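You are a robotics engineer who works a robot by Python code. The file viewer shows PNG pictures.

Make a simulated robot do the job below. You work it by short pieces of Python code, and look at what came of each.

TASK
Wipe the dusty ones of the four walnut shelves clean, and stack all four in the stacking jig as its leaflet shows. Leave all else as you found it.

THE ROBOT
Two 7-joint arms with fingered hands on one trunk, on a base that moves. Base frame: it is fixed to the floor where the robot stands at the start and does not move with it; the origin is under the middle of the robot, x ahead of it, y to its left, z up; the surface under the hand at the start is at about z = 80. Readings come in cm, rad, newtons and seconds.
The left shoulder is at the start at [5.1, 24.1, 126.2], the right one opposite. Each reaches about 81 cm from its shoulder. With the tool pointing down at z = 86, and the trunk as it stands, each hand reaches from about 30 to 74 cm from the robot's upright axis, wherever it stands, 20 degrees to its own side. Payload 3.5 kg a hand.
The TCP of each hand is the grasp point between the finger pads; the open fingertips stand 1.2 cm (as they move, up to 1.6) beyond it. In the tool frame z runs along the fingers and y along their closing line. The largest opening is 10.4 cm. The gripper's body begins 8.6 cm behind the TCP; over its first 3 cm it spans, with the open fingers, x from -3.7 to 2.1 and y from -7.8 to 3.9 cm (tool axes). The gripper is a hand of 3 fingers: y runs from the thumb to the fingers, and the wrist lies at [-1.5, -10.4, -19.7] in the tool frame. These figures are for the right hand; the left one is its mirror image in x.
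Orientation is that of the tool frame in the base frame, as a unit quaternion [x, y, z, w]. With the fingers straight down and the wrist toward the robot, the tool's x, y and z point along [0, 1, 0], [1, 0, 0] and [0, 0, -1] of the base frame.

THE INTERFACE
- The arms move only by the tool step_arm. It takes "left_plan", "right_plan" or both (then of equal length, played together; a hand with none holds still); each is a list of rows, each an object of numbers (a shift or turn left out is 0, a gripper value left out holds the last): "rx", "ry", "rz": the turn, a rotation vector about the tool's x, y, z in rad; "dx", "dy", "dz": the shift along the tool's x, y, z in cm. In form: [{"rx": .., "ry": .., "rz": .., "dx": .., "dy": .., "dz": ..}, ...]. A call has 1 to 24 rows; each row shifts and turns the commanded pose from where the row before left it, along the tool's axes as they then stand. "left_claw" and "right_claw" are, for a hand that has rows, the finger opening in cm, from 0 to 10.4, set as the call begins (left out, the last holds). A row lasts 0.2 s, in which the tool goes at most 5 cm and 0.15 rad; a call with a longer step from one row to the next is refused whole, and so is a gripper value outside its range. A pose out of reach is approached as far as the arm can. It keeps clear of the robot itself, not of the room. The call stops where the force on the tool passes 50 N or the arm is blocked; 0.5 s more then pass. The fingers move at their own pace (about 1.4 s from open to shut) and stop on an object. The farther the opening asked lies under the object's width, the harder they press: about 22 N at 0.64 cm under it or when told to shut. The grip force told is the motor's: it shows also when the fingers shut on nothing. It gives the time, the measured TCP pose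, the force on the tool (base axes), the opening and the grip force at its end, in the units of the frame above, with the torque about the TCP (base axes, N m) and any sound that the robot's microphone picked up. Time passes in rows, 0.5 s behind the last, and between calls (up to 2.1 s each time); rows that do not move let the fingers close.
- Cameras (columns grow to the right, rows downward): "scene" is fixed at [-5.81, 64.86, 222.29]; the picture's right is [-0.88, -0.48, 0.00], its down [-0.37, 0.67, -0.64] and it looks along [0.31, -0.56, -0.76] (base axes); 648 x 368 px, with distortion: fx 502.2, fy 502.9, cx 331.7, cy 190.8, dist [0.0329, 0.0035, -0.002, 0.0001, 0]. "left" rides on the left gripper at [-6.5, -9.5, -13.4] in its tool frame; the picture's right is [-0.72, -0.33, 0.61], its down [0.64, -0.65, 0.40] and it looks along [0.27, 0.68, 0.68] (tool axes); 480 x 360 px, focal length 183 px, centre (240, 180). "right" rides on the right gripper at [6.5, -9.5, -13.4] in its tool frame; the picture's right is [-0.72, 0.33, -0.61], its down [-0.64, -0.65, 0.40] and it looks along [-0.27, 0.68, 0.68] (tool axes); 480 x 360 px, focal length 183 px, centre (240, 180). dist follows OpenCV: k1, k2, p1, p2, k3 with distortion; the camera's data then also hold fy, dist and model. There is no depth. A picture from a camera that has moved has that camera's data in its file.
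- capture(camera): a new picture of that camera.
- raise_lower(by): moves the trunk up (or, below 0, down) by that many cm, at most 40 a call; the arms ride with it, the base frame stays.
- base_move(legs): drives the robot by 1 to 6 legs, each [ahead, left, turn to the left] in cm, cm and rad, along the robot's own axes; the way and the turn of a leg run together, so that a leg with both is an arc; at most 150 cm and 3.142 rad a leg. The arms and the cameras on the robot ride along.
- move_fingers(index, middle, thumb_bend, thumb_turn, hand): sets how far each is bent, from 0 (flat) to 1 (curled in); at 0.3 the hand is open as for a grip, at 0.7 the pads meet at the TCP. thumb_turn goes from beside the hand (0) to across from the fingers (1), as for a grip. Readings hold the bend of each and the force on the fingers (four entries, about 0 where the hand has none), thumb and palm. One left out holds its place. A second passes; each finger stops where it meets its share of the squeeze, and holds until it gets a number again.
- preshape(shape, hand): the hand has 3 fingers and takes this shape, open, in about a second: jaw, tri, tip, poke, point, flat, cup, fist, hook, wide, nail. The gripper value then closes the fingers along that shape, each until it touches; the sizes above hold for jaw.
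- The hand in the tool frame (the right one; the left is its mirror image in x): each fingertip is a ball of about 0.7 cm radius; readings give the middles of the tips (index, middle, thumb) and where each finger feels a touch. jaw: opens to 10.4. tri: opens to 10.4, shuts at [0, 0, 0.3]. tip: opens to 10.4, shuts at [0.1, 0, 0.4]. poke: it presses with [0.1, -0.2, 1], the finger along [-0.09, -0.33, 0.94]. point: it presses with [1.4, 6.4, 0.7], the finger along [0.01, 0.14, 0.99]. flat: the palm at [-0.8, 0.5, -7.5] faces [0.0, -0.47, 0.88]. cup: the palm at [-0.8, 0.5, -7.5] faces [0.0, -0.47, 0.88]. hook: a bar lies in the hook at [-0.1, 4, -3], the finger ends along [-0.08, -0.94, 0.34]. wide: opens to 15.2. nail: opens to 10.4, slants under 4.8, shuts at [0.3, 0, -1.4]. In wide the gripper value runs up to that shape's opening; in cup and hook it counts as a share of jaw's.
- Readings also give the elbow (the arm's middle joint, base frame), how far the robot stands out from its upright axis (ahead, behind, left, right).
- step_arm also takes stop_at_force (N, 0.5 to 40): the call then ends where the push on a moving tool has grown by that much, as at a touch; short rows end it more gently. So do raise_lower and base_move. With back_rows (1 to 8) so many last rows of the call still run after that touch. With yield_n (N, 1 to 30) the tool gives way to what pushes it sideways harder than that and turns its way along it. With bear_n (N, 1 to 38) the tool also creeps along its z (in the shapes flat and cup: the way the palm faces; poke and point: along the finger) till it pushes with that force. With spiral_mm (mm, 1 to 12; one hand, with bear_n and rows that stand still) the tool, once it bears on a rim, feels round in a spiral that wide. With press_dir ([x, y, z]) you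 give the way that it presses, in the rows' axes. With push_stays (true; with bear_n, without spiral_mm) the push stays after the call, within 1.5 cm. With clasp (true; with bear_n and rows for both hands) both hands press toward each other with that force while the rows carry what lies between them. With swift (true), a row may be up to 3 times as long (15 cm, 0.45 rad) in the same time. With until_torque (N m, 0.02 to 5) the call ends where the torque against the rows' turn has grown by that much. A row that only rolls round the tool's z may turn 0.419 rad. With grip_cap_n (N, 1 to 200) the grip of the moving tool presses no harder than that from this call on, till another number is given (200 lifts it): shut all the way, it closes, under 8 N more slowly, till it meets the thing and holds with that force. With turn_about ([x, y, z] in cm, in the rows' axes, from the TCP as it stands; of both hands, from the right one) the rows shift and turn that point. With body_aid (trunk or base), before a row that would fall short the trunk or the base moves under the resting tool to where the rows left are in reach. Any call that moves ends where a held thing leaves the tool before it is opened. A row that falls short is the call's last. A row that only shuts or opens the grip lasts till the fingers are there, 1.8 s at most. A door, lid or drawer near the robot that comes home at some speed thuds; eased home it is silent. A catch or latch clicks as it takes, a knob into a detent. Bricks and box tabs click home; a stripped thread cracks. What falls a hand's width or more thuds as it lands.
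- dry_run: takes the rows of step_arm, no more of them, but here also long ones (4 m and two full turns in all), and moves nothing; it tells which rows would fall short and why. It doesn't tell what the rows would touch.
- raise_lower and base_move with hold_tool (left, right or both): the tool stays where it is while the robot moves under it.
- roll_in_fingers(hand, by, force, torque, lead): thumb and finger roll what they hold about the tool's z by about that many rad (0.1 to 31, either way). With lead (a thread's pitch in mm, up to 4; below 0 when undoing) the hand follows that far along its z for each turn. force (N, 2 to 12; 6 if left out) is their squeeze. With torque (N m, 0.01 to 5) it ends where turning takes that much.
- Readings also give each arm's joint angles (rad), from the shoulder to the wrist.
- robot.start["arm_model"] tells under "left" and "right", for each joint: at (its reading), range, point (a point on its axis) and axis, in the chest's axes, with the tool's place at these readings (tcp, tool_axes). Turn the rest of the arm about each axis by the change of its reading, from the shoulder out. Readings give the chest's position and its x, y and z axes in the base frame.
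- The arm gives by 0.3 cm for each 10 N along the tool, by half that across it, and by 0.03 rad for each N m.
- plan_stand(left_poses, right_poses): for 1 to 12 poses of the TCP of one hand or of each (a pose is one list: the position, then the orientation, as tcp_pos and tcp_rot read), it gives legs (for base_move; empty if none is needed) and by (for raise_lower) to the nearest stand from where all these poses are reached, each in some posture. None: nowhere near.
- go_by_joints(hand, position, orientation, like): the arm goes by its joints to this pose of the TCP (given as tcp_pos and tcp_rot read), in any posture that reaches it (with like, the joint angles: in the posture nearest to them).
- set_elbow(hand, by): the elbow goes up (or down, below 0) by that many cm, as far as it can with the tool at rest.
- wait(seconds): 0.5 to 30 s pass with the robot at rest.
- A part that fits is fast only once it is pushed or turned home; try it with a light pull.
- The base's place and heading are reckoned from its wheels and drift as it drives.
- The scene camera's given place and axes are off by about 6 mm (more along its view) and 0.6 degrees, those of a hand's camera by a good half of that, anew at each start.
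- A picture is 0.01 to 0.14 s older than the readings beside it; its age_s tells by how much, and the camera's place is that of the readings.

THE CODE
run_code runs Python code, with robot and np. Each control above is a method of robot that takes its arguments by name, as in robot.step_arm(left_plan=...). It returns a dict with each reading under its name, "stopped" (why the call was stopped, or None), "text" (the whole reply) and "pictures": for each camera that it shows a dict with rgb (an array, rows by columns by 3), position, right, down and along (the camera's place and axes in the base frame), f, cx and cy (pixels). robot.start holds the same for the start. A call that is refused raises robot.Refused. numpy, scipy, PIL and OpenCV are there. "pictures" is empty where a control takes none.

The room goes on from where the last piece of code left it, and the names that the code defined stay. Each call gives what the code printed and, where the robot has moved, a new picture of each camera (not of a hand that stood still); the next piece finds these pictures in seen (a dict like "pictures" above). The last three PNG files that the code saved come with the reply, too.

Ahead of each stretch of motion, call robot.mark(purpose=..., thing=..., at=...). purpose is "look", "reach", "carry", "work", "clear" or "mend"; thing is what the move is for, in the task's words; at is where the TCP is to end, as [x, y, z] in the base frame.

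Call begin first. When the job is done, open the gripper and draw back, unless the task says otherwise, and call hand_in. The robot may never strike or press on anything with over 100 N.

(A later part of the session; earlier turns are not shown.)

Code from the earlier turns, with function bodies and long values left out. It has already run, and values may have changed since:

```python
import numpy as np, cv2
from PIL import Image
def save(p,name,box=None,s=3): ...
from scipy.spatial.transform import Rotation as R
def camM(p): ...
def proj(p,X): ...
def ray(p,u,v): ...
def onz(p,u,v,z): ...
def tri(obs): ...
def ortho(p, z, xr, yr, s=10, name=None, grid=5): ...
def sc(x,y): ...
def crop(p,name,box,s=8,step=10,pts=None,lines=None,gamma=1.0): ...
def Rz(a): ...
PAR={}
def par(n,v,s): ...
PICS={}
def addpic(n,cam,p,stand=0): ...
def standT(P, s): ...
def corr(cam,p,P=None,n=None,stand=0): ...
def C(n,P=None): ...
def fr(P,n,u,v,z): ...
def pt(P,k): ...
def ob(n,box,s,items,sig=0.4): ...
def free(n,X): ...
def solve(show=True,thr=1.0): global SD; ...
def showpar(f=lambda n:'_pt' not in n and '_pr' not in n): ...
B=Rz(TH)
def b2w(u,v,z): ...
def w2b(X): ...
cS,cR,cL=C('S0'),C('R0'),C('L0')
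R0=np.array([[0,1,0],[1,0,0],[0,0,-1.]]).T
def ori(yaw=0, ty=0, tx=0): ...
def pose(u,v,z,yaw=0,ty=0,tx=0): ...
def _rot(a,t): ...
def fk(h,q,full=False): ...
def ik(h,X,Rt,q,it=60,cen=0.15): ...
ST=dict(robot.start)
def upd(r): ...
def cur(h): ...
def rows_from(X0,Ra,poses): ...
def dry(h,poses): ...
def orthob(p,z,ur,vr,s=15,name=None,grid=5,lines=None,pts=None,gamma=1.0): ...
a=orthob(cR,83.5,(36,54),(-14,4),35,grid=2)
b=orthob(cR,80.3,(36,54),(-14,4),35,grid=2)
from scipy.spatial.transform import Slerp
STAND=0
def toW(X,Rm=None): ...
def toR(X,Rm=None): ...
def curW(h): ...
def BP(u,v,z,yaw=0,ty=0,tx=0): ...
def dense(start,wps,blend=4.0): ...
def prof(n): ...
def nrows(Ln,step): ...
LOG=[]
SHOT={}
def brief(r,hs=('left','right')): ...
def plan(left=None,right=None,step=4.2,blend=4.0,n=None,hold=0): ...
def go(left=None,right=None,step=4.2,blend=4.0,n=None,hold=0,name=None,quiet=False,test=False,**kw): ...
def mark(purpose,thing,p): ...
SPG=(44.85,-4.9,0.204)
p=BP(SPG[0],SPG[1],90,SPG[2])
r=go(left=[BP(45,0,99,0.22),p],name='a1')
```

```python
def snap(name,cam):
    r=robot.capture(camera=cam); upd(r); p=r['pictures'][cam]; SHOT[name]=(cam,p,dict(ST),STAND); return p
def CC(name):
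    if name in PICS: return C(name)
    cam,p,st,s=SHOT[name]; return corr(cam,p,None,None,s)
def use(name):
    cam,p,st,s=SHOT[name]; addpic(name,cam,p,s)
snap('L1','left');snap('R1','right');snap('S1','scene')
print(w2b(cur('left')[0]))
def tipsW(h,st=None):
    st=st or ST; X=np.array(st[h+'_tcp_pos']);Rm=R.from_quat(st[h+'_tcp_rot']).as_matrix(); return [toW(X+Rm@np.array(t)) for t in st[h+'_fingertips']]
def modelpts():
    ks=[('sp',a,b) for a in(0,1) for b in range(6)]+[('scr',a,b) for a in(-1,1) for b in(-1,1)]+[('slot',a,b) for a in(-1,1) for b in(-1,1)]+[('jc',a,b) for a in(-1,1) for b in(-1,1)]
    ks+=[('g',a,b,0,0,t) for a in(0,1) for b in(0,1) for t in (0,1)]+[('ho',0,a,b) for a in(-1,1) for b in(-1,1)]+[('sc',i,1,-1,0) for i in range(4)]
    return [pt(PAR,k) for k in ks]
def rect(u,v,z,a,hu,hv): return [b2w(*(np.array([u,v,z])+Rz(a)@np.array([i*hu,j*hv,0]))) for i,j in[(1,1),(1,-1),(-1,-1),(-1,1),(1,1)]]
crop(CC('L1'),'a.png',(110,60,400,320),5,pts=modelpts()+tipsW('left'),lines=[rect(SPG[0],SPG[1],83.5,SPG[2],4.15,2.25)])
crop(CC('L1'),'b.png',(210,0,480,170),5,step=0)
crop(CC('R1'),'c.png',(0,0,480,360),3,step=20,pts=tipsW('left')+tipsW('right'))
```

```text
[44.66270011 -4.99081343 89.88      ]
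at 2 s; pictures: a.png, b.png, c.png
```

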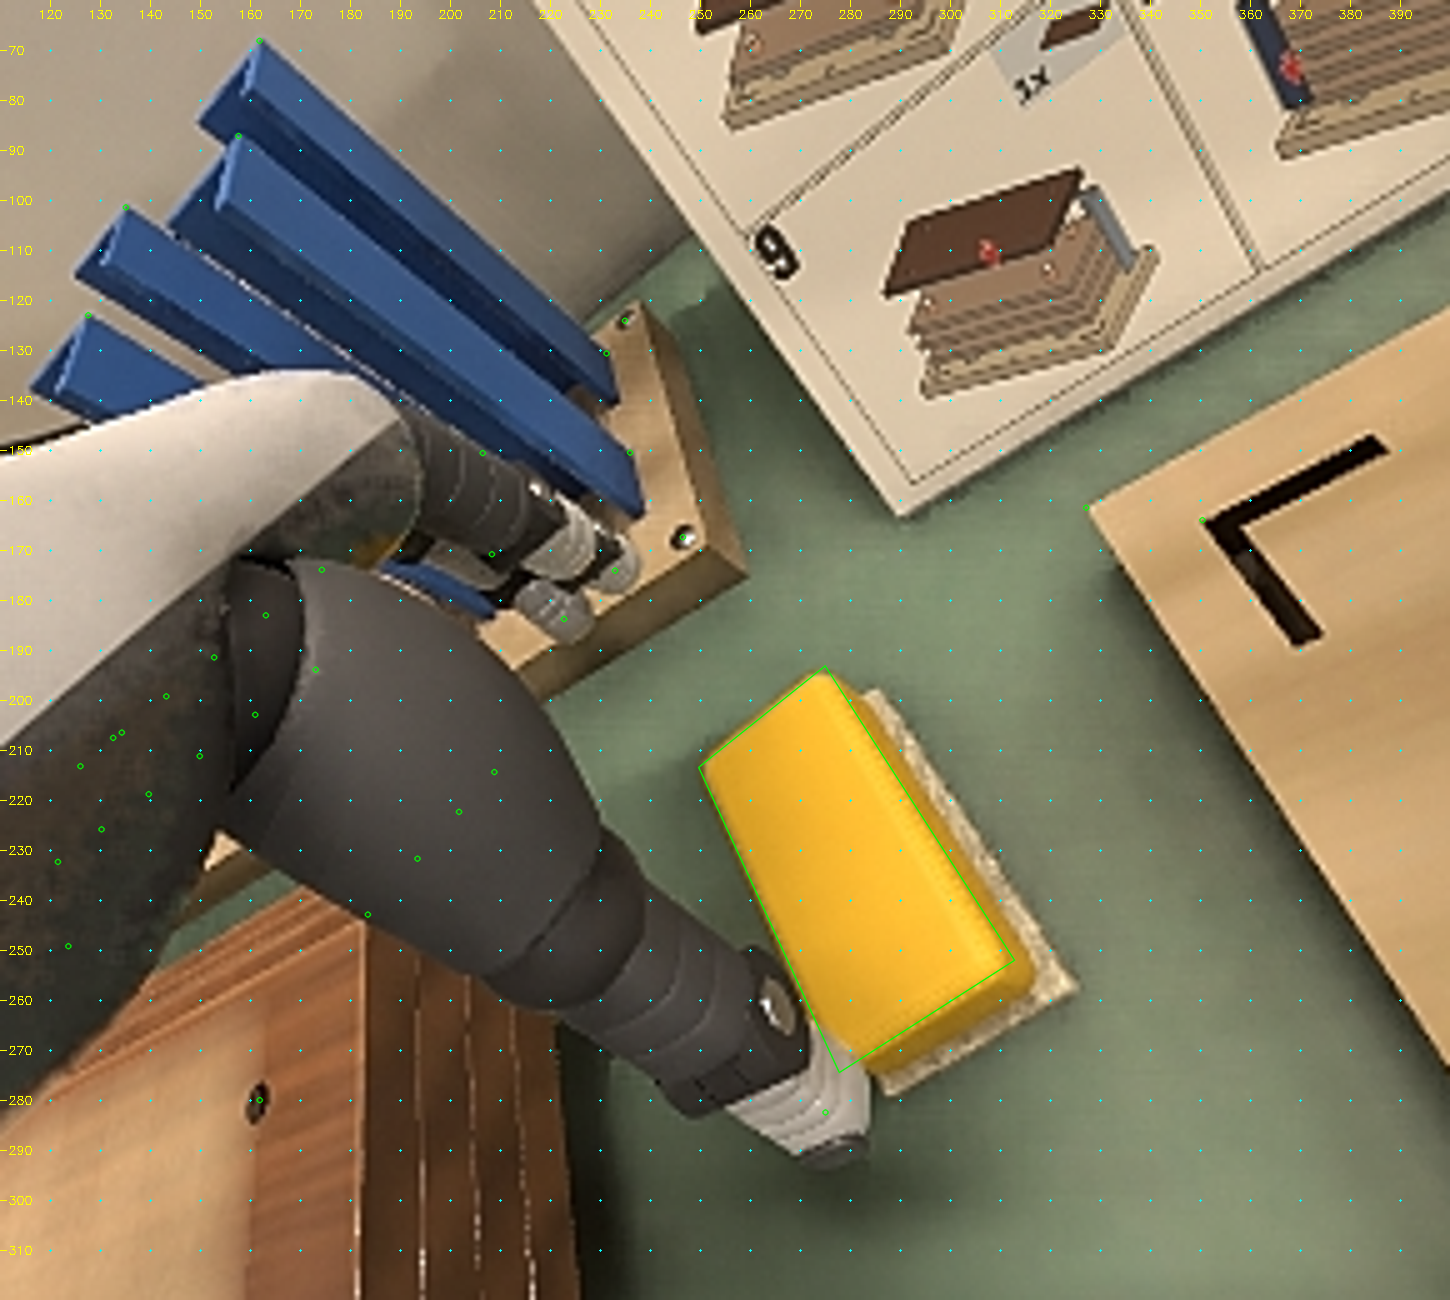

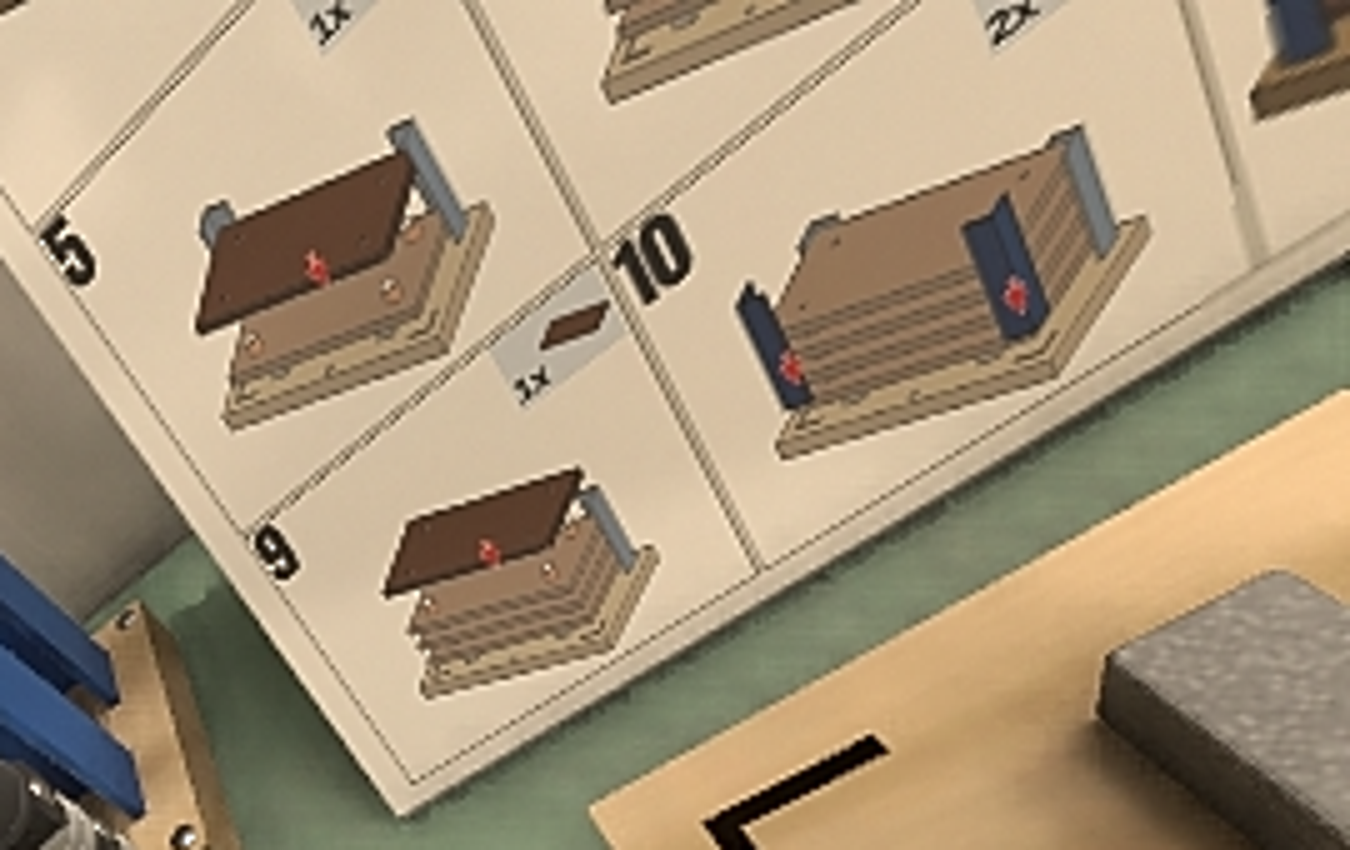

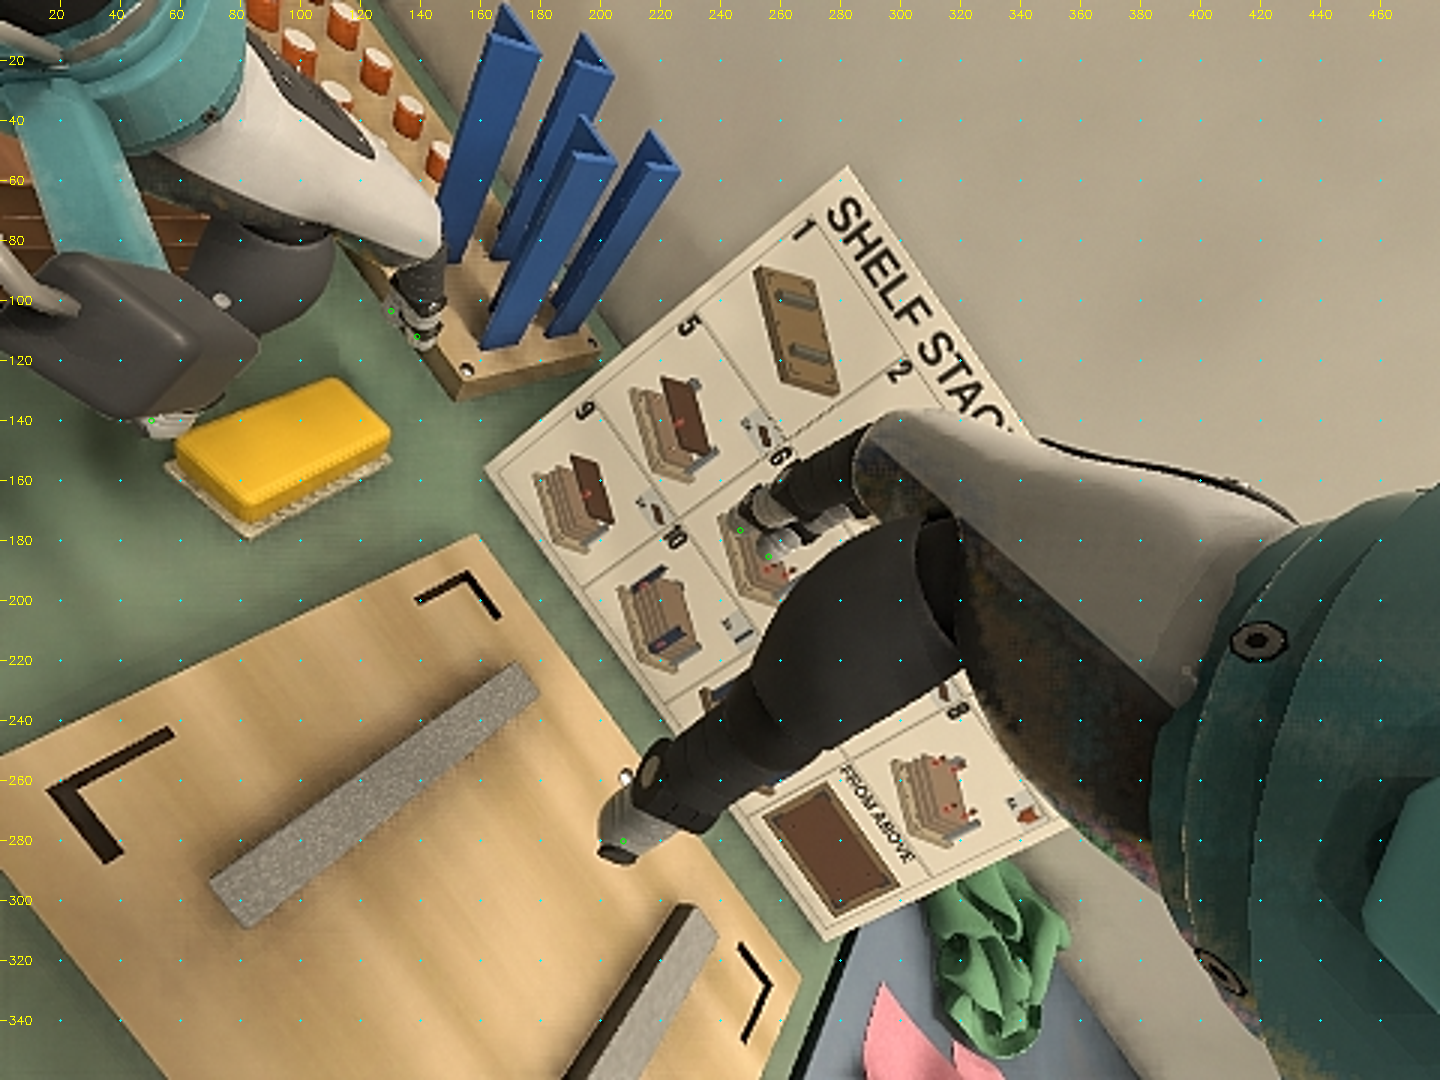

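```python
use('L1')
ob('L1',(110,60),5,[(('slot',1,1),(1204,523)),(('jc',1,1),(1089,509)),(('scr',-1,-1),(683,539)),(('scr',1,-1),(625,320)),(('ho',0,1,-1),(258,1102)),(('g',1,1,0,0,1),(260,41)),(('g',0,1,0,0,1),(238,136)),(('g',1,0,0,0,1),(127,208)),(('g',0,0,0,0,1),(88,314))])
def still(h,n=1): return {h+'_plan':[{'dx':0.0}]*n}
def grip(h,w,n=1,**kw):
    r=upd(robot.step_arm(**still(h,n),**{h+'_claw':w},**kw)); LOG.append(r); brief(r,[h]); print('  tips',ST[h+'_fingertips'],'ff',ST[h+'_finger forces']); return r
r=go(left=[BP(SPG[0]+0.05,SPG[1]-0.1,82.3,SPG[2])],step=2.5)
r=grip('left',0)
```

```text
left uvz [44.99 -4.93 82.31] yaw 0.204 F [-0.   0.4  0.7] T [0.02, 0.03, 0.04] open 10.37 gf 0.1 elbow [ 21.  18. 108.] q [ 0.96 -0.37 -1.65  1.    0.26 -1.3   1.49]
  > left joints allow a turn about the tool's z of: [1.222, 0.0]
left uvz [44.86 -5.04 82.41] yaw 0.204 F [ 0.3 -0.9  2.7] T [0.02, 0.1, 0.02] open 8.56 gf 22.1 elbow [ 21.  18. 108.] q [ 0.96 -0.37 -1.65  1.    0.26 -1.3   1.49]
  > left joints allow a turn about the tool's z of: [1.222, 0.0]
  tips [[-0.59, 4.33, 0.43], [1.14, 4.47, 0.42], [0.01, -5.32, 0.25]] ff [9.0, 4.1, 0.0, 0.0, 13.8, 0.1]
at 6 s; pictures: scene, left
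```

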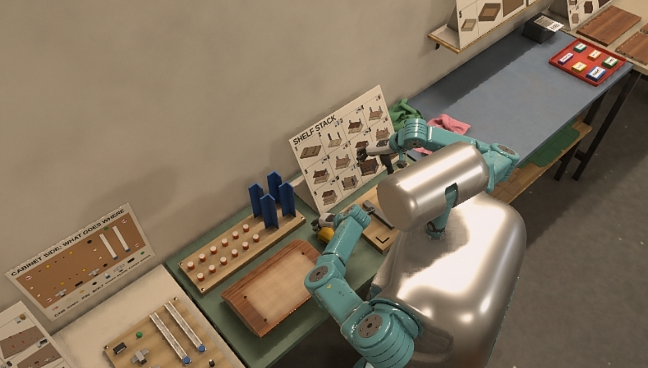

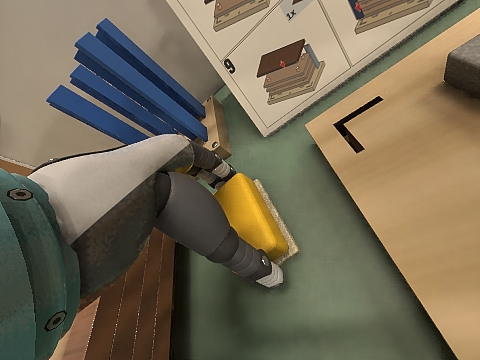

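```python
PU,PV=w2b(fr(PAR,'pile',0,0,0))[:2];print(PU,PV)
mark('carry','sponge',BP(PU+4.1,PV-13,91.2))
r=go(left=[BP(44.9,-5,90,0.15),BP(44,-3,94.5,0.1),BP(PU+4.1,PV-13,94.5,0),BP(PU+4.1,PV-13,91.8,0)],blend=3)
mark('work','dusty shelf',BP(PU+4.1,PV+13,91.2))
r=upd(robot.step_arm(**still('left',5),bear_n=4));brief(r,['left'])
snap('S2a','scene')
r=upd(robot.step_arm(left_plan=[{'dx':1.0},{'dx':1.3},{'dx':1.3}],bear_n=4));brief(r,['left']);print(ST['left_fingertips'],ST['left_finger forces'])
snap('S2b','scene')
a=crop(CC('S2a'),None,(210,220,360,350),5,pts=[pt(PAR,('ho',0,a,b)) for a in(-1,1) for b in(-1,1)]+[pt(PAR,('sc',0,a,b,0)) for a in(-1,1) for b in(-1,1)])
b=crop(CC('S2b'),None,(210,220,360,350),5,pts=[pt(PAR,('ho',0,a,b)) for a in(-1,1) for b in(-1,1)]+[pt(PAR,('sc',0,a,b,0)) for a in(-1,1) for b in(-1,1)])
Image.fromarray(np.hstack([a,b])).save('a.png')
```

```text
37.87402355223927 20.154834759839634
left uvz [42.1   7.32 91.85] yaw 0.001 F [ 0.6  0.  -0.2] T [-0.01, -0.01, -0.02] open 7.27 gf 22.3 elbow [ 22.  35. 111.] q [ 1.13  0.17 -1.52  1.8   0.44 -1.45  1.3 ]
  > left joints allow a turn about the tool's z of: [2.618, -1.745]
left uvz [42.12  7.33 91.65] yaw 0.003 F [-0.3  0.1  3.4] T [-0.02, -0.14, -0.03] open 7.13 gf 22.5 elbow [ 21.  35. 111.] q [ 1.12  0.17 -1.53  1.8   0.43 -1.45  1.3 ]
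  > left joints allow a turn about the tool's z of: [2.618, -1.571]
left uvz [42.13 10.72 91.58] yaw -0.003 F [ 0.1 -1.5  2.7] T [0.01, -0.1, -0.05] open 7.13 gf 21.9 elbow [ 20.  38. 111.] q [ 1.12  0.27 -1.51  1.86  0.44 -1.41  1.26]
  > left joints allow a turn about the tool's z of: [2.793, -2.094]
[[-0.65, 3.43, 0.45], [1.09, 3.5, 0.43], [0.0, -4.36, 0.5]] [10.5, 4.7, 0.0, 0.1, 15.4, 0.0]
at 10 s; pictures: scene, left, a.png
```

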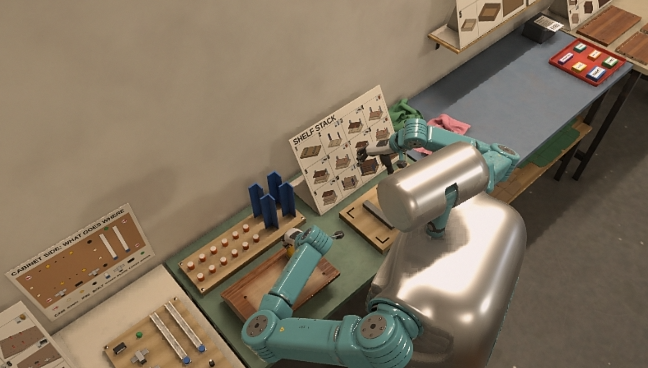

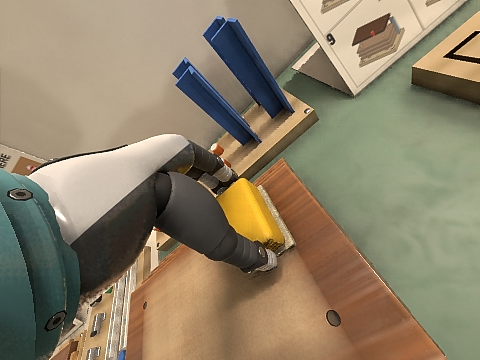

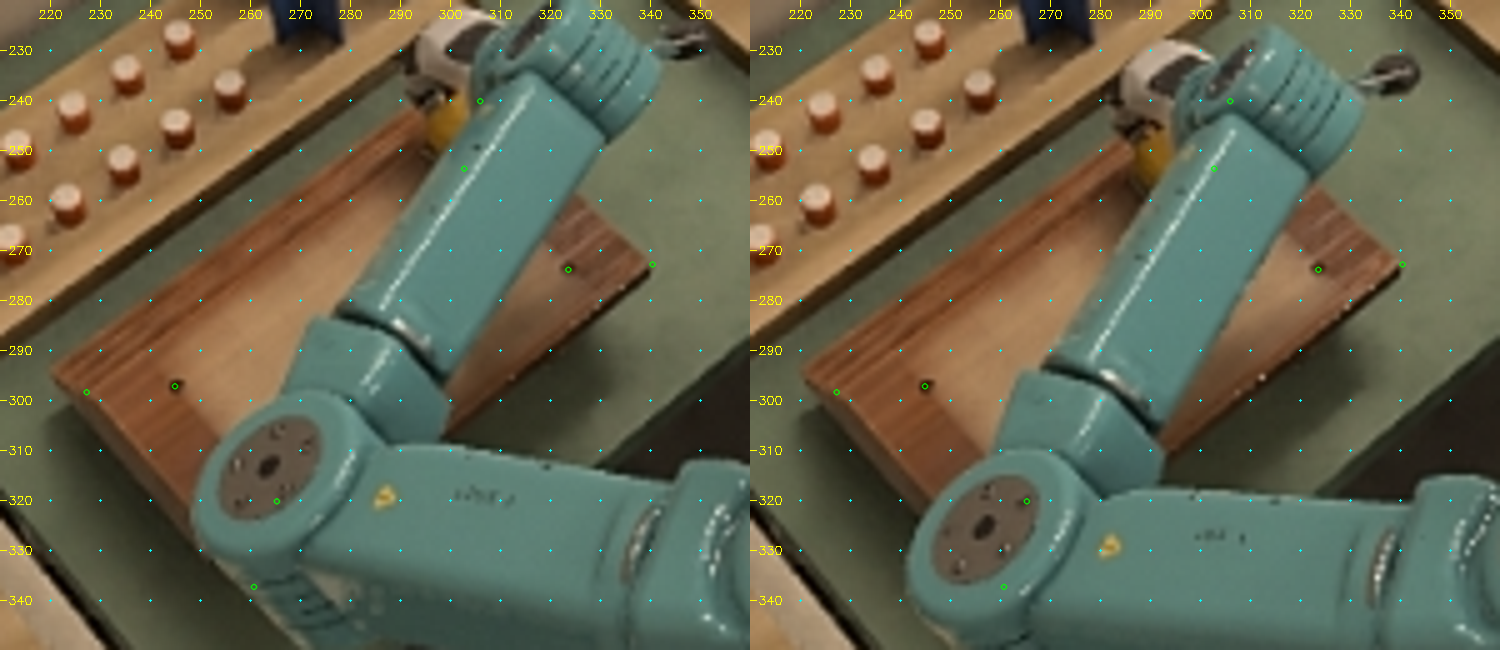

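```python
snap('L2','left');snap('R2','right')
X,Rm=curW('left');b=w2b(X)
crop(CC('L2'),'a.png',(190,140,350,300),7,pts=tipsW('left')+[pt(PAR,('ho',0,a,c)) for a in(-1,1) for c in(-1,1)],lines=[rect(b[0]-0.46,b[1],89.05,0,4.5,2.65),rect(PU,PV,89.05,0,8,15)])
crop(CC('R2'),'b.png',(0,0,140,100),8,pts=tipsW('left'),lines=[rect(b[0]-0.46,b[1],89.05,0,4.5,2.65)])
```

```text
at 10 s; pictures: a.png, b.png
```

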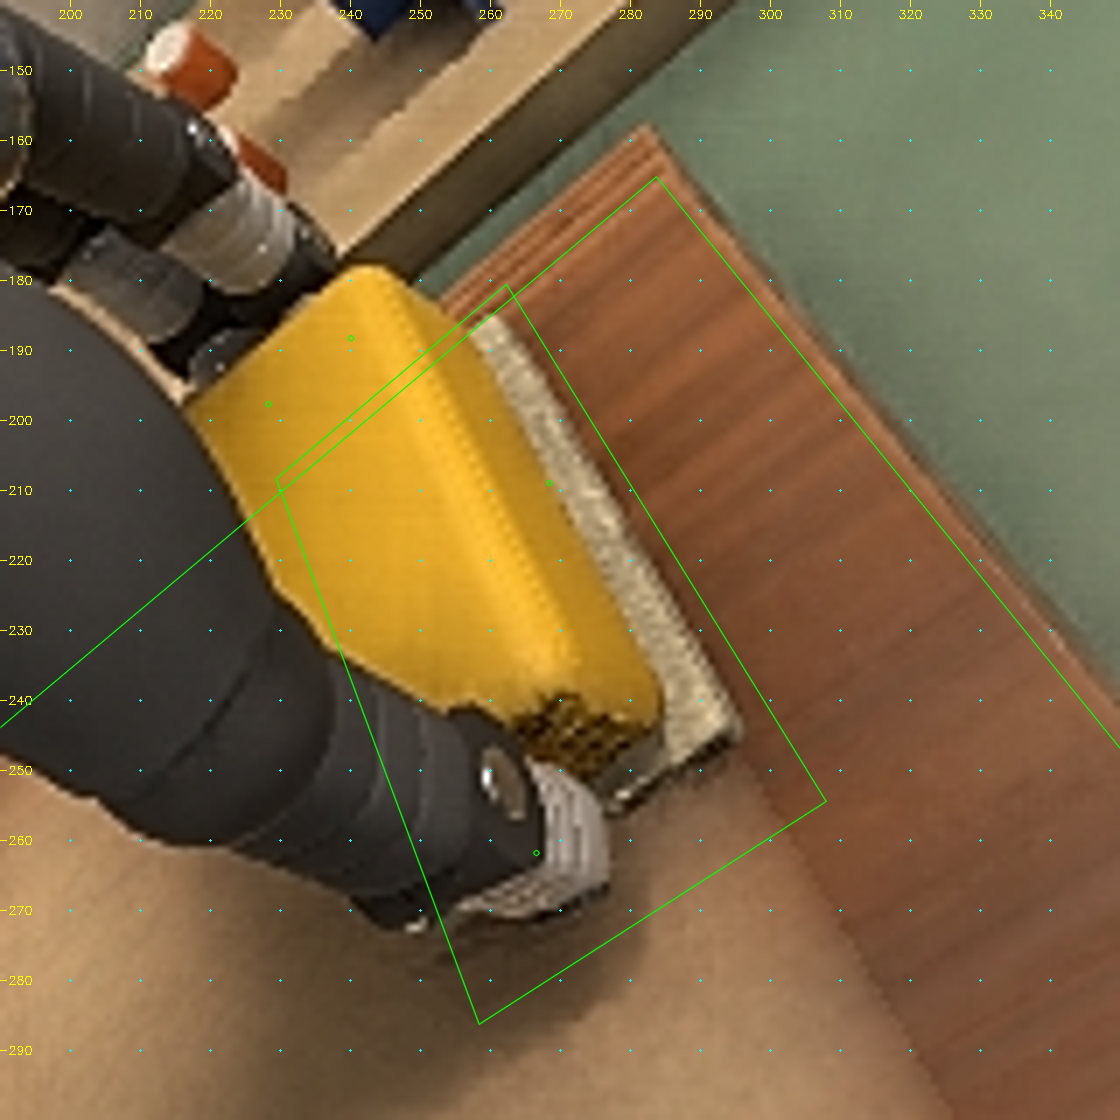

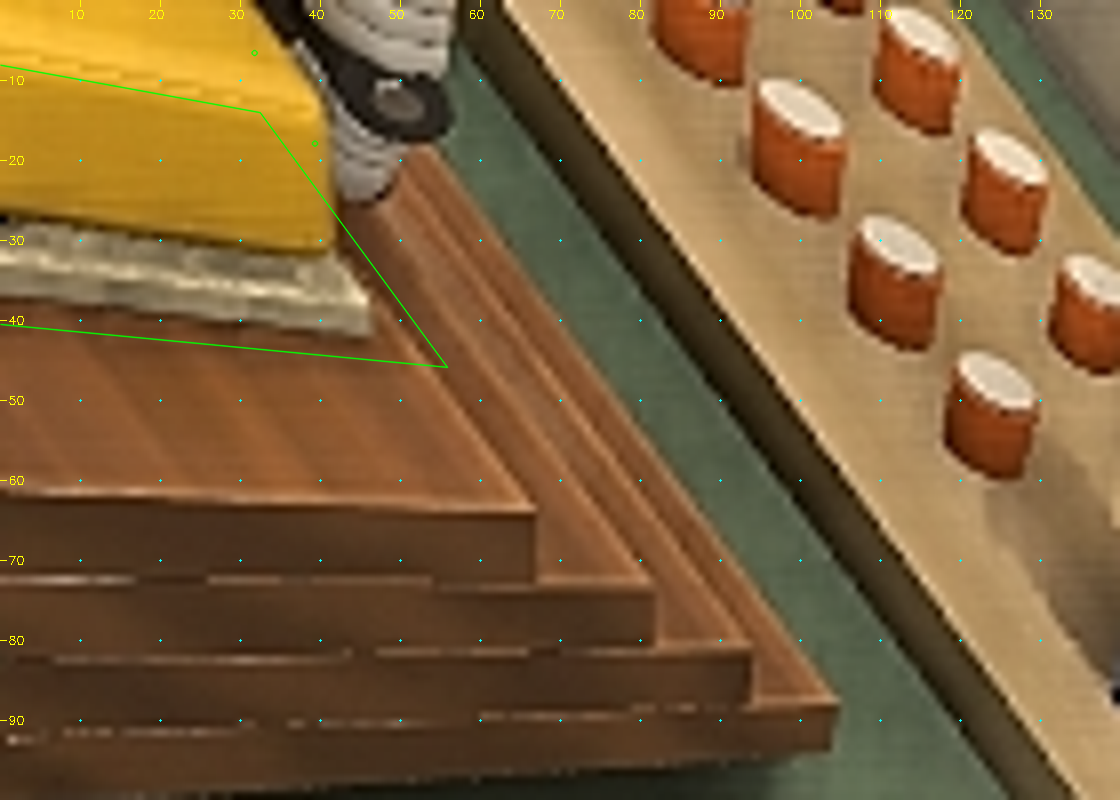

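```python
c2,r2=CC('L2'),CC('R2')
def onplane(c,px,ax,val):
    d=w2b(ray(c,*px));o=w2b(c['position']);return o+d*(val-o[ax])/d[ax]
Xf,e=tri([(c2,190+490/7,140+316/7),(r2,372/8,335/8)]);Xf=w2b(Xf);print(Xf,e)
print('near pad corner',onplane(c2,(190+741/7,140+737/7),1,Xf[1]))
print('edge in right pic',onplane(r2,(0,298/8),1,Xf[1]),onplane(r2,(372/8,335/8),1,Xf[1]))
print('yellow lower edge',onplane(r2,(0,215/8),1,Xf[1]+0.4),onplane(r2,(325/8,254/8),1,Xf[1]+0.4))
print('shelf edge',onplane(r2,(0,488/8),1,PV-15.05),onplane(r2,(533/8,510/8),1,PV-15.05))
```

```text
[45.43035471  8.42240987 89.36089096] [[1.2, 0.8], [0.8, -0.8]]
near pad corner [38.11463167  8.42240987 89.51597244]
edge in right pic [41.09547101  8.42240987 89.18338668] [45.33958606  8.42240987 89.22082851]
yellow lower edge [41.44861475  8.82240987 90.18425423] [45.0232569   8.82240987 90.25585588]
shelf edge [39.67190432  5.10483476 88.99648186] [45.91062962  5.10483476 88.99615961]
at 10 s; pictures: none, as the robot has not moved
```

```python
X,Rm=curW('left');b=w2b(X)
rows=[{'dx':1.0,'rx':-0.025}]+[{'dx':2.4}]*8+[{'dx':1.5},{'dx':0.7}]
r=upd(robot.step_arm(left_plan=rows,bear_n=5));brief(r,['left']);print(ST['left_fingertips'],ST['left_finger forces'])
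snap('L3','left');snap('S3','scene')
a=orthob(CC('L3'),89.05,(26,52),(0,40),20);b=orthob(CC('S3'),89.05,(26,52),(0,40),20)
Image.fromarray(np.hstack([a,b])).save('a.png')
```

```text
left uvz [42.02 33.08 91.44] yaw -0.004 F [-0.2 -2.9  4.6] T [0.0, -0.08, -0.04] open 6.57 gf 21.7 elbow [  8.  51. 115.] q [ 1.12  0.87 -1.4   1.89  0.65 -0.96  0.89]
  > left joints allow a turn about the tool's z of: [3.142, -2.443]
[[-0.55, 3.25, 0.44], [1.09, 3.32, 0.43], [0.04, -4.47, 0.39]] [11.1, 5.3, 0.0, 0.0, 16.6, 0.0]
at 13 s; pictures: scene, left, a.png
```

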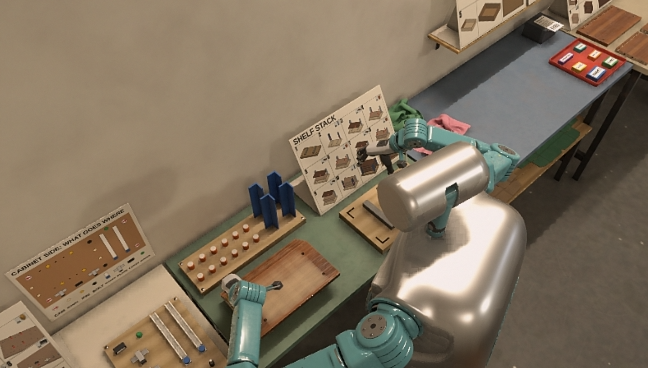

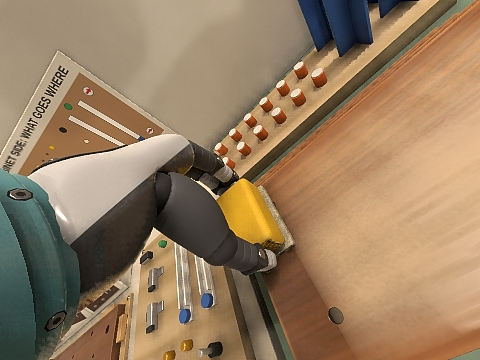

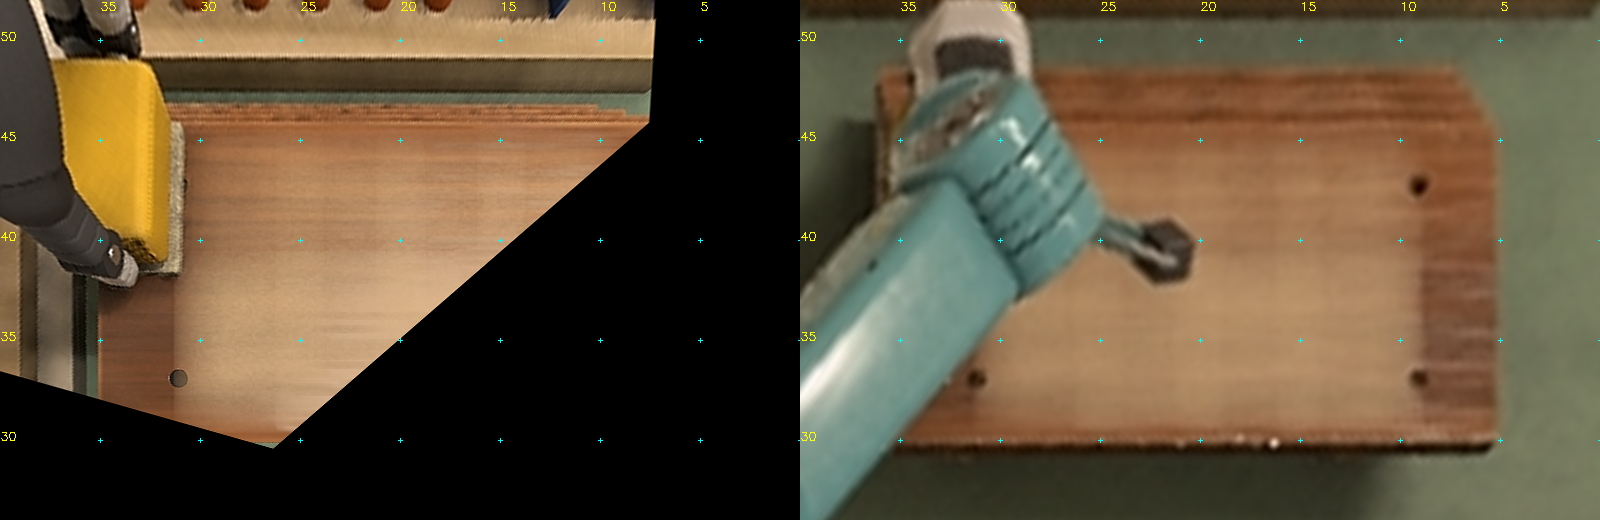

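```python
a=orthob(CC('S1'),89.05,(28,48),(3,37),20,grid=0).astype(float);b=orthob(CC('S3'),89.05,(28,48),(3,37),20,grid=0).astype(float)
np.set_printoptions(linewidth=200,suppress=True)
def cells(im,ch=lambda c:c[...,1]/c[...,0],s=20,k=2):
    H,W,_=im.shape; c=im[:H//(s*k)*s*k,:W//(s*k)*s*k].reshape(H//(s*k),s*k,W//(s*k),s*k,3).mean((1,3)); return ch(c)
print((cells(a)*100).round(0).astype(int));print((cells(b)*100).round(0).astype(int))
l=orthob(CC('L3'),89.05,(28,48),(3,37),20,grid=0).astype(float)+1e-3
print((cells(l,k=1)[:,::2]*100).round(0).astype(int))
Image.fromarray(np.hstack([a,b]).astype(np.uint8)).save('a.png')
```

```text
[[ 79  61  61  60  60  60  60  61  61  60  62  63  63  61  61  83 104]
 [ 78  62  62  65  67  68  68  67  69  68  69  70  69  67  62  66 100]
 [ 78  62  60  72  75  76  77  77  76  76  76  76  77  74  62  85 113]
 [ 77  60  60  74  77  77  77  77  78  77  77  83  90  90 110 135 134]
 [ 78  61  63  76  78  78  78  78  78  79 102 103  91  94 121 135 133]
 [ 78  63  65  77  78  78  78  78  78  84 129  92  86  90 121 135 144]
 [ 78  64  65  77  78  78  78  78  79  85 131 131 125 128 134 142 147]
 [ 79  63  64  76  78  78  78  78  78  87 128 140 135 140 144 144 134]
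 [ 83  62  62  68  69  71  73  72  73  92 128 136 115 135 133  95 103]
 [ 97  81  78  80  79  81  82  82  83 111 121 137 136 136 130 100 103]]
[[ 79  92 101 111  98  60  60  61  61  61  62  63  63  61  61  83 105]
 [ 85  97 108 127 124  74  64  64  66  65  66  66  66  65  62  67 102]
 [ 87 113 139 139 128 108  73  72  73  72  72  72  73  70  60  65 102]
 [ 99 128 136 145 139 128  92  77  76  73  73  73  74  71  63  68 102]
 [122 123 129 142 136  92  83  85  78  76  77  77  76  74  65  68 102]
 [117 118 127 120  84  78  77  78  79  78  78  78  78  76  66  70 102]
 [110 124 123  82  78  78  78  78  79  79  79  79  79  77  69  72 101]
 [119 125  81  76  77  78  78  78  79  78  78  78  78  77  67  70 101]
 [127  85  62  68  70  71  73  72  73  73  73  74  74  74  70  71 101]
 [122  83  79  79  80  81  82  83  84  84  84  80  82  90  94  97 103]]
[[ 72  74  74  93  91  91  91  91  90  90  90  91  92  92  93 100 100]
 [ 73  74  73  70  67  67  68  69  69  69  70  72  71  73  90 100 100]
 [ 74  74  74  67  63  64  64  64  65  65  65  67  67  67  65 100 100]
 [ 74  74  74  71  67  69  70  69  71  70  71  72  71  70  65 100 100]
 [ 75  74  74  71  69  71  73  73  75  74  74  75  74  74 100 100 100]
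 [ 79  74  74  72  70  72  75  75  77  75  75  77  76  76 100 100 100]
 [ 88  74  73  71  72  73  75  76  78  77  75  77  78 100 100 100 100]
 [ 91  77  73  72  73  74  75  76  78  78  78  79 100 100 100 100 100]
 [ 90  87  70  72  74  75  77  77  79  79  79  80 100 100 100 100 100]
 [ 86  85  76  74  77  78  80  80  81  81  81 100 100 100 100 100 100]
 [ 86  75  64  74  80  80  81  81  82  82  82 100 100 100 100 100 100]
 [ 86  66  65  75  80  80  81  81  82  82 100 100 100 100 100 100 100]
 [ 86  65  65  76  81  81  81  82  82  83 100 100 100 100 100 100 100]
 [ 87  65  64  76  81  81  81  82  82 100 100 100 100 100 100 100 100]
 [ 88  65  62  76  81  81  81  82 100 100 100 100 100 100 100 100 100]
 [ 89  65  63  76  80  81  82  83 100 100 100 100 100 100 100 100 100]
 [100  64  63  70  75  78  82 100 100 100 100 100 100 100 100 100 100]
 [100 100 100  66  66  68  78 100 100 100 100 100 100 100 100 100 100]
 [100 100 100 100 100  87 100 100 100 100 100 100 100 100 100 100 100]
 [100 100 100 100 100 100 100 100 100 100 100 100 100 100 100 100 100]]
at 13 s; pictures: a.png
```

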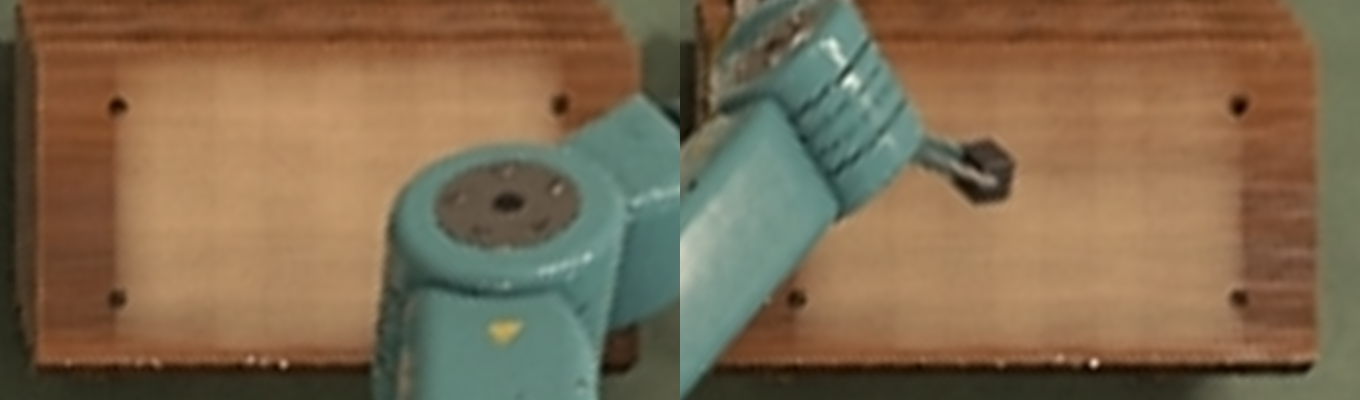

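```python
mark('work','dusty shelf',BP(PU+4.1,PV-13,91.2))
r=upd(robot.step_arm(left_plan=[{'dx':0,'rx':-0.015},{'dx':0},{'dx':-0.6},{'dx':-1.2},{'dx':-1.2},{'dx':-1.0}],bear_n=8));brief(r,['left']);print(ST['left_fingertips'],ST['left_finger forces'])
snap('L4','left')
a=orthob(CC('L3'),89.05,(26,52),(0,40),20);b=orthob(CC('L4'),89.05,(26,52),(0,40),20)
Image.fromarray(np.hstack([a,b])).save('a.png')
```

```text
left uvz [42.21 29.5  91.48] yaw -0.001 F [0.5 2.6 7.8] T [0.04, 0.03, 0.01] open 6.52 gf 22.1 elbow [ 10.  49. 114.] q [ 1.09  0.79 -1.4   1.93  0.56 -1.05  0.97]
  > left joints allow a turn about the tool's z of: [3.316, -2.269]
[[-0.5, 3.26, 0.38], [1.09, 3.32, 0.43], [0.06, -4.5, 0.38]] [11.0, 5.6, 0.0, 0.0, 16.7, 0.1]
at 14 s; pictures: scene, left, a.png
```

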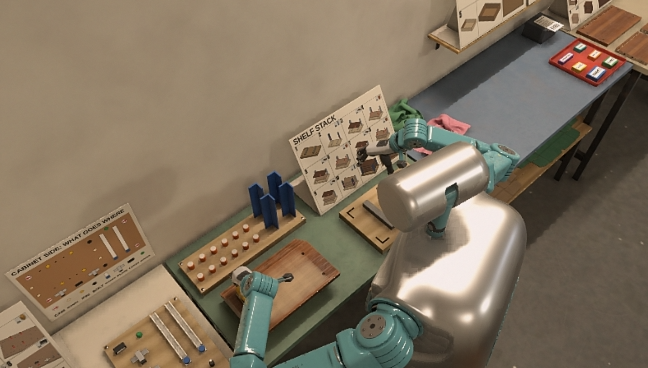

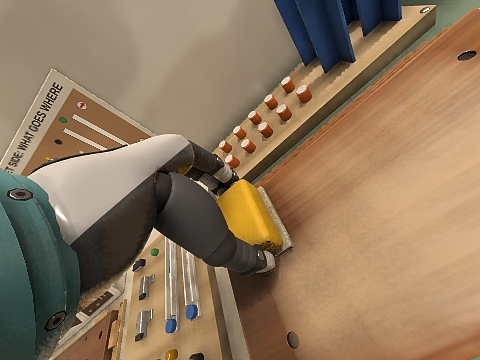

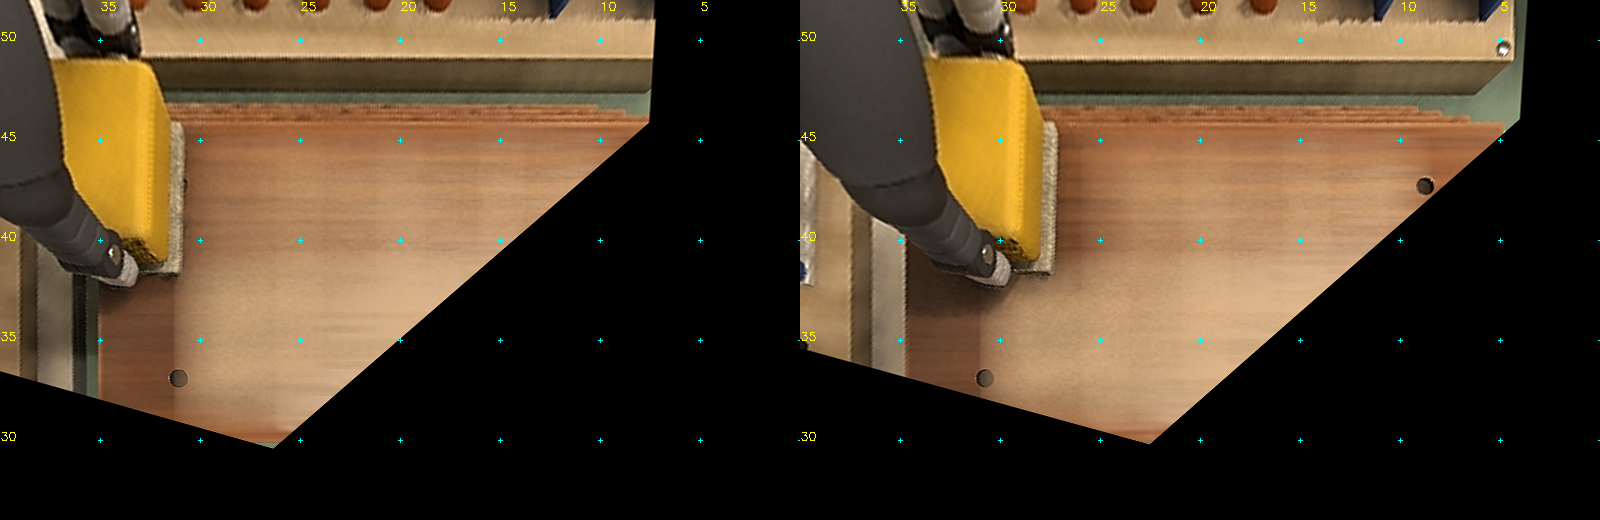

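```python
def blob(p,px,rad=4,dark=True,ch=None):
    im=np.asarray(p['rgb']).astype(float); g=im.mean(2) if ch is None else ch(im)
    x,y=px
    for it in range(3):
        x0,y0=int(x),int(y); k=int(rad)+2
        if x0-k<0 or y0-k<0 or x0+k>=g.shape[1] or y0+k>=g.shape[0]: return None
        w=g[y0-k:y0+k+1,x0-k:x0+k+1]; Y,X=np.mgrid[y0-k:y0+k+1,x0-k:x0+k+1]+0.5
        rr=np.hypot(X-x,Y-y); ring=w[(rr>rad)&(rr<rad+1.5)]
        bg=np.percentile(ring,15 if dark else 85)
        m=np.clip((bg-w) if dark else (w-bg),0,None)*(rr<=rad)
        if m.max()<=0: return None
        m=np.clip(m,0,0.6*m.max()); x,y=(m*X).sum()/m.sum(),(m*Y).sum()/m.sum()
    return np.array([x,y])
snap('S4','scene')
for n in ('S0','S1','S2b','S3','S4'):
    c=CC(n);print(n,[w2b(onz(c,*blob(c,proj(c,pt(PAR,('ho',0,a,b)))[0],3),89.05))[:2].round(2) for a,b in[(1,-1),(-1,-1),(1,1),(-1,1)]])
```

```text
S0 [array([42.72,  8.94]), array([32.96,  8.87]), array([42.7 , 31.18]), array([33.01, 31.28])]
S1 [array([42.74,  8.93]), array([33.5 ,  9.09]), array([42.68, 31.18]), array([33.  , 31.23])]
Traceback (most recent call last):
  File "code19", line 17, in <module>
    c=CC(n);print(n,[w2b(onz(c,*blob(c,proj(c,pt(PAR,('ho',0,a,b)))[0],3),89.05))[:2].round(2) for a,b in[(1,-1),(-1,-1),(1,1),(-1,1)]])
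                         ~~~^^^^^^^^^^^^^^^^^^^^^^^^^^^^^^^^^^^^^^^^^^^^^^^^^^^^
TypeError: Value after * must be an iterable, not NoneType
at 14 s; pictures: none, as the robot has not moved
```

```python
def holes(n,z,ks,rad=3):
    c=CC(n);out=[]
    for k in ks:
        q=blob(c,proj(c,pt(PAR,k) if isinstance(k,tuple) else k)[0],rad)
        out.append(None if q is None else w2b(onz(c,*q,z))[:2].round(2).tolist())
    return out
for n in ('S0','S2b','S3','S4'): print(n,holes(n,89.05,[('ho',0,a,b) for a,b in[(1,-1),(-1,-1),(1,1),(-1,1)]]))
```

```text
S0 [[42.72, 8.94], [32.96, 8.87], [42.7, 31.18], [33.01, 31.28]]
S2b [None, [32.99, 8.91], [42.68, 31.18], [33.05, 31.45]]
S3 [[42.73, 9.03], [33.02, 8.95], [42.23, 31.19], [33.03, 31.26]]
S4 [[42.72, 9.02], [33.03, 8.95], None, None]
at 14 s; pictures: none, as the robot has not moved
```

```python
rows=[{'dx':-1.2}]+[{'dx':-2.1}]*9+[{'dx':-1.4},{'dx':-0.7}]
r=upd(robot.step_arm(left_plan=rows,bear_n=8));brief(r,['left']);print(ST['left_fingertips'],ST['left_finger forces'])
snap('L5','left');snap('S5','scene')
a=orthob(CC('L5'),89.05,(26,52),(0,40),20);b=orthob(CC('S5'),89.05,(26,52),(0,40),20)
Image.fromarray(np.hstack([a,b])).save('a.png')
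print(holes('S5',89.05,[('ho',0,a,b) for a,b in[(1,-1),(-1,-1),(1,1),(-1,1)]]))
print((cells(orthob(CC('S5'),89.05,(28,48),(3,37),20,grid=0).astype(float))*100).round(0).astype(int))
```

```text
left uvz [42.16  7.42 91.26] yaw -0.001 F [-0.   5.1  9.9] T [0.09, 0.02, 0.01] open 6.46 gf 21.6 elbow [ 19.  34. 108.] q [ 1.    0.17 -1.44  1.81  0.3  -1.47  1.21]
  > left joints allow a turn about the tool's z of: [2.618, -0.873]
[[-0.54, 3.37, 0.38], [1.12, 3.41, 0.4], [0.04, -4.4, 0.36]] [11.0, 5.7, 0.0, 0.0, 17.2, 0.0]
[[42.87, 10.87], [33.65, 9.4], [42.47, 32.1], [32.58, 32.39]]
[[ 79  61  62  62  62  61  60  61  61  61  63  63  63  61  70  77 110]
 [ 76  61  61  61  61  59  60  60  60  61  61  62  61  65  68  86 124]
 [ 76  61  60  61  59  60  61  61  62  61  62  62  58  81  96 113 130]
 [ 76  60  60  60  61  62  62  62  62  62  65  80 111 125 127 131 136]
 [ 76  63  62  62  66  72  72  73  74  88 110 126 130 134 140 143 143]
 [ 77  63  62  64  69  79  97  96 117 130 135 138 143 144 144 144 142]
 [ 77  63  71  81  86 118 136 134 135 141 144 145 145 144 135 107  80]
 [ 81  96 100  95 114 137 137 130 120 140 143 140 126  96  81  74  69]
 [115 101  84  84 113 139 145 146 140 138 113  83  71  71  73  72  69]
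 [121 125 111 123 133 138 146 146 133 104  92  83  84  89  92  94  93]]
at 17 s; pictures: scene, left, a.png
```

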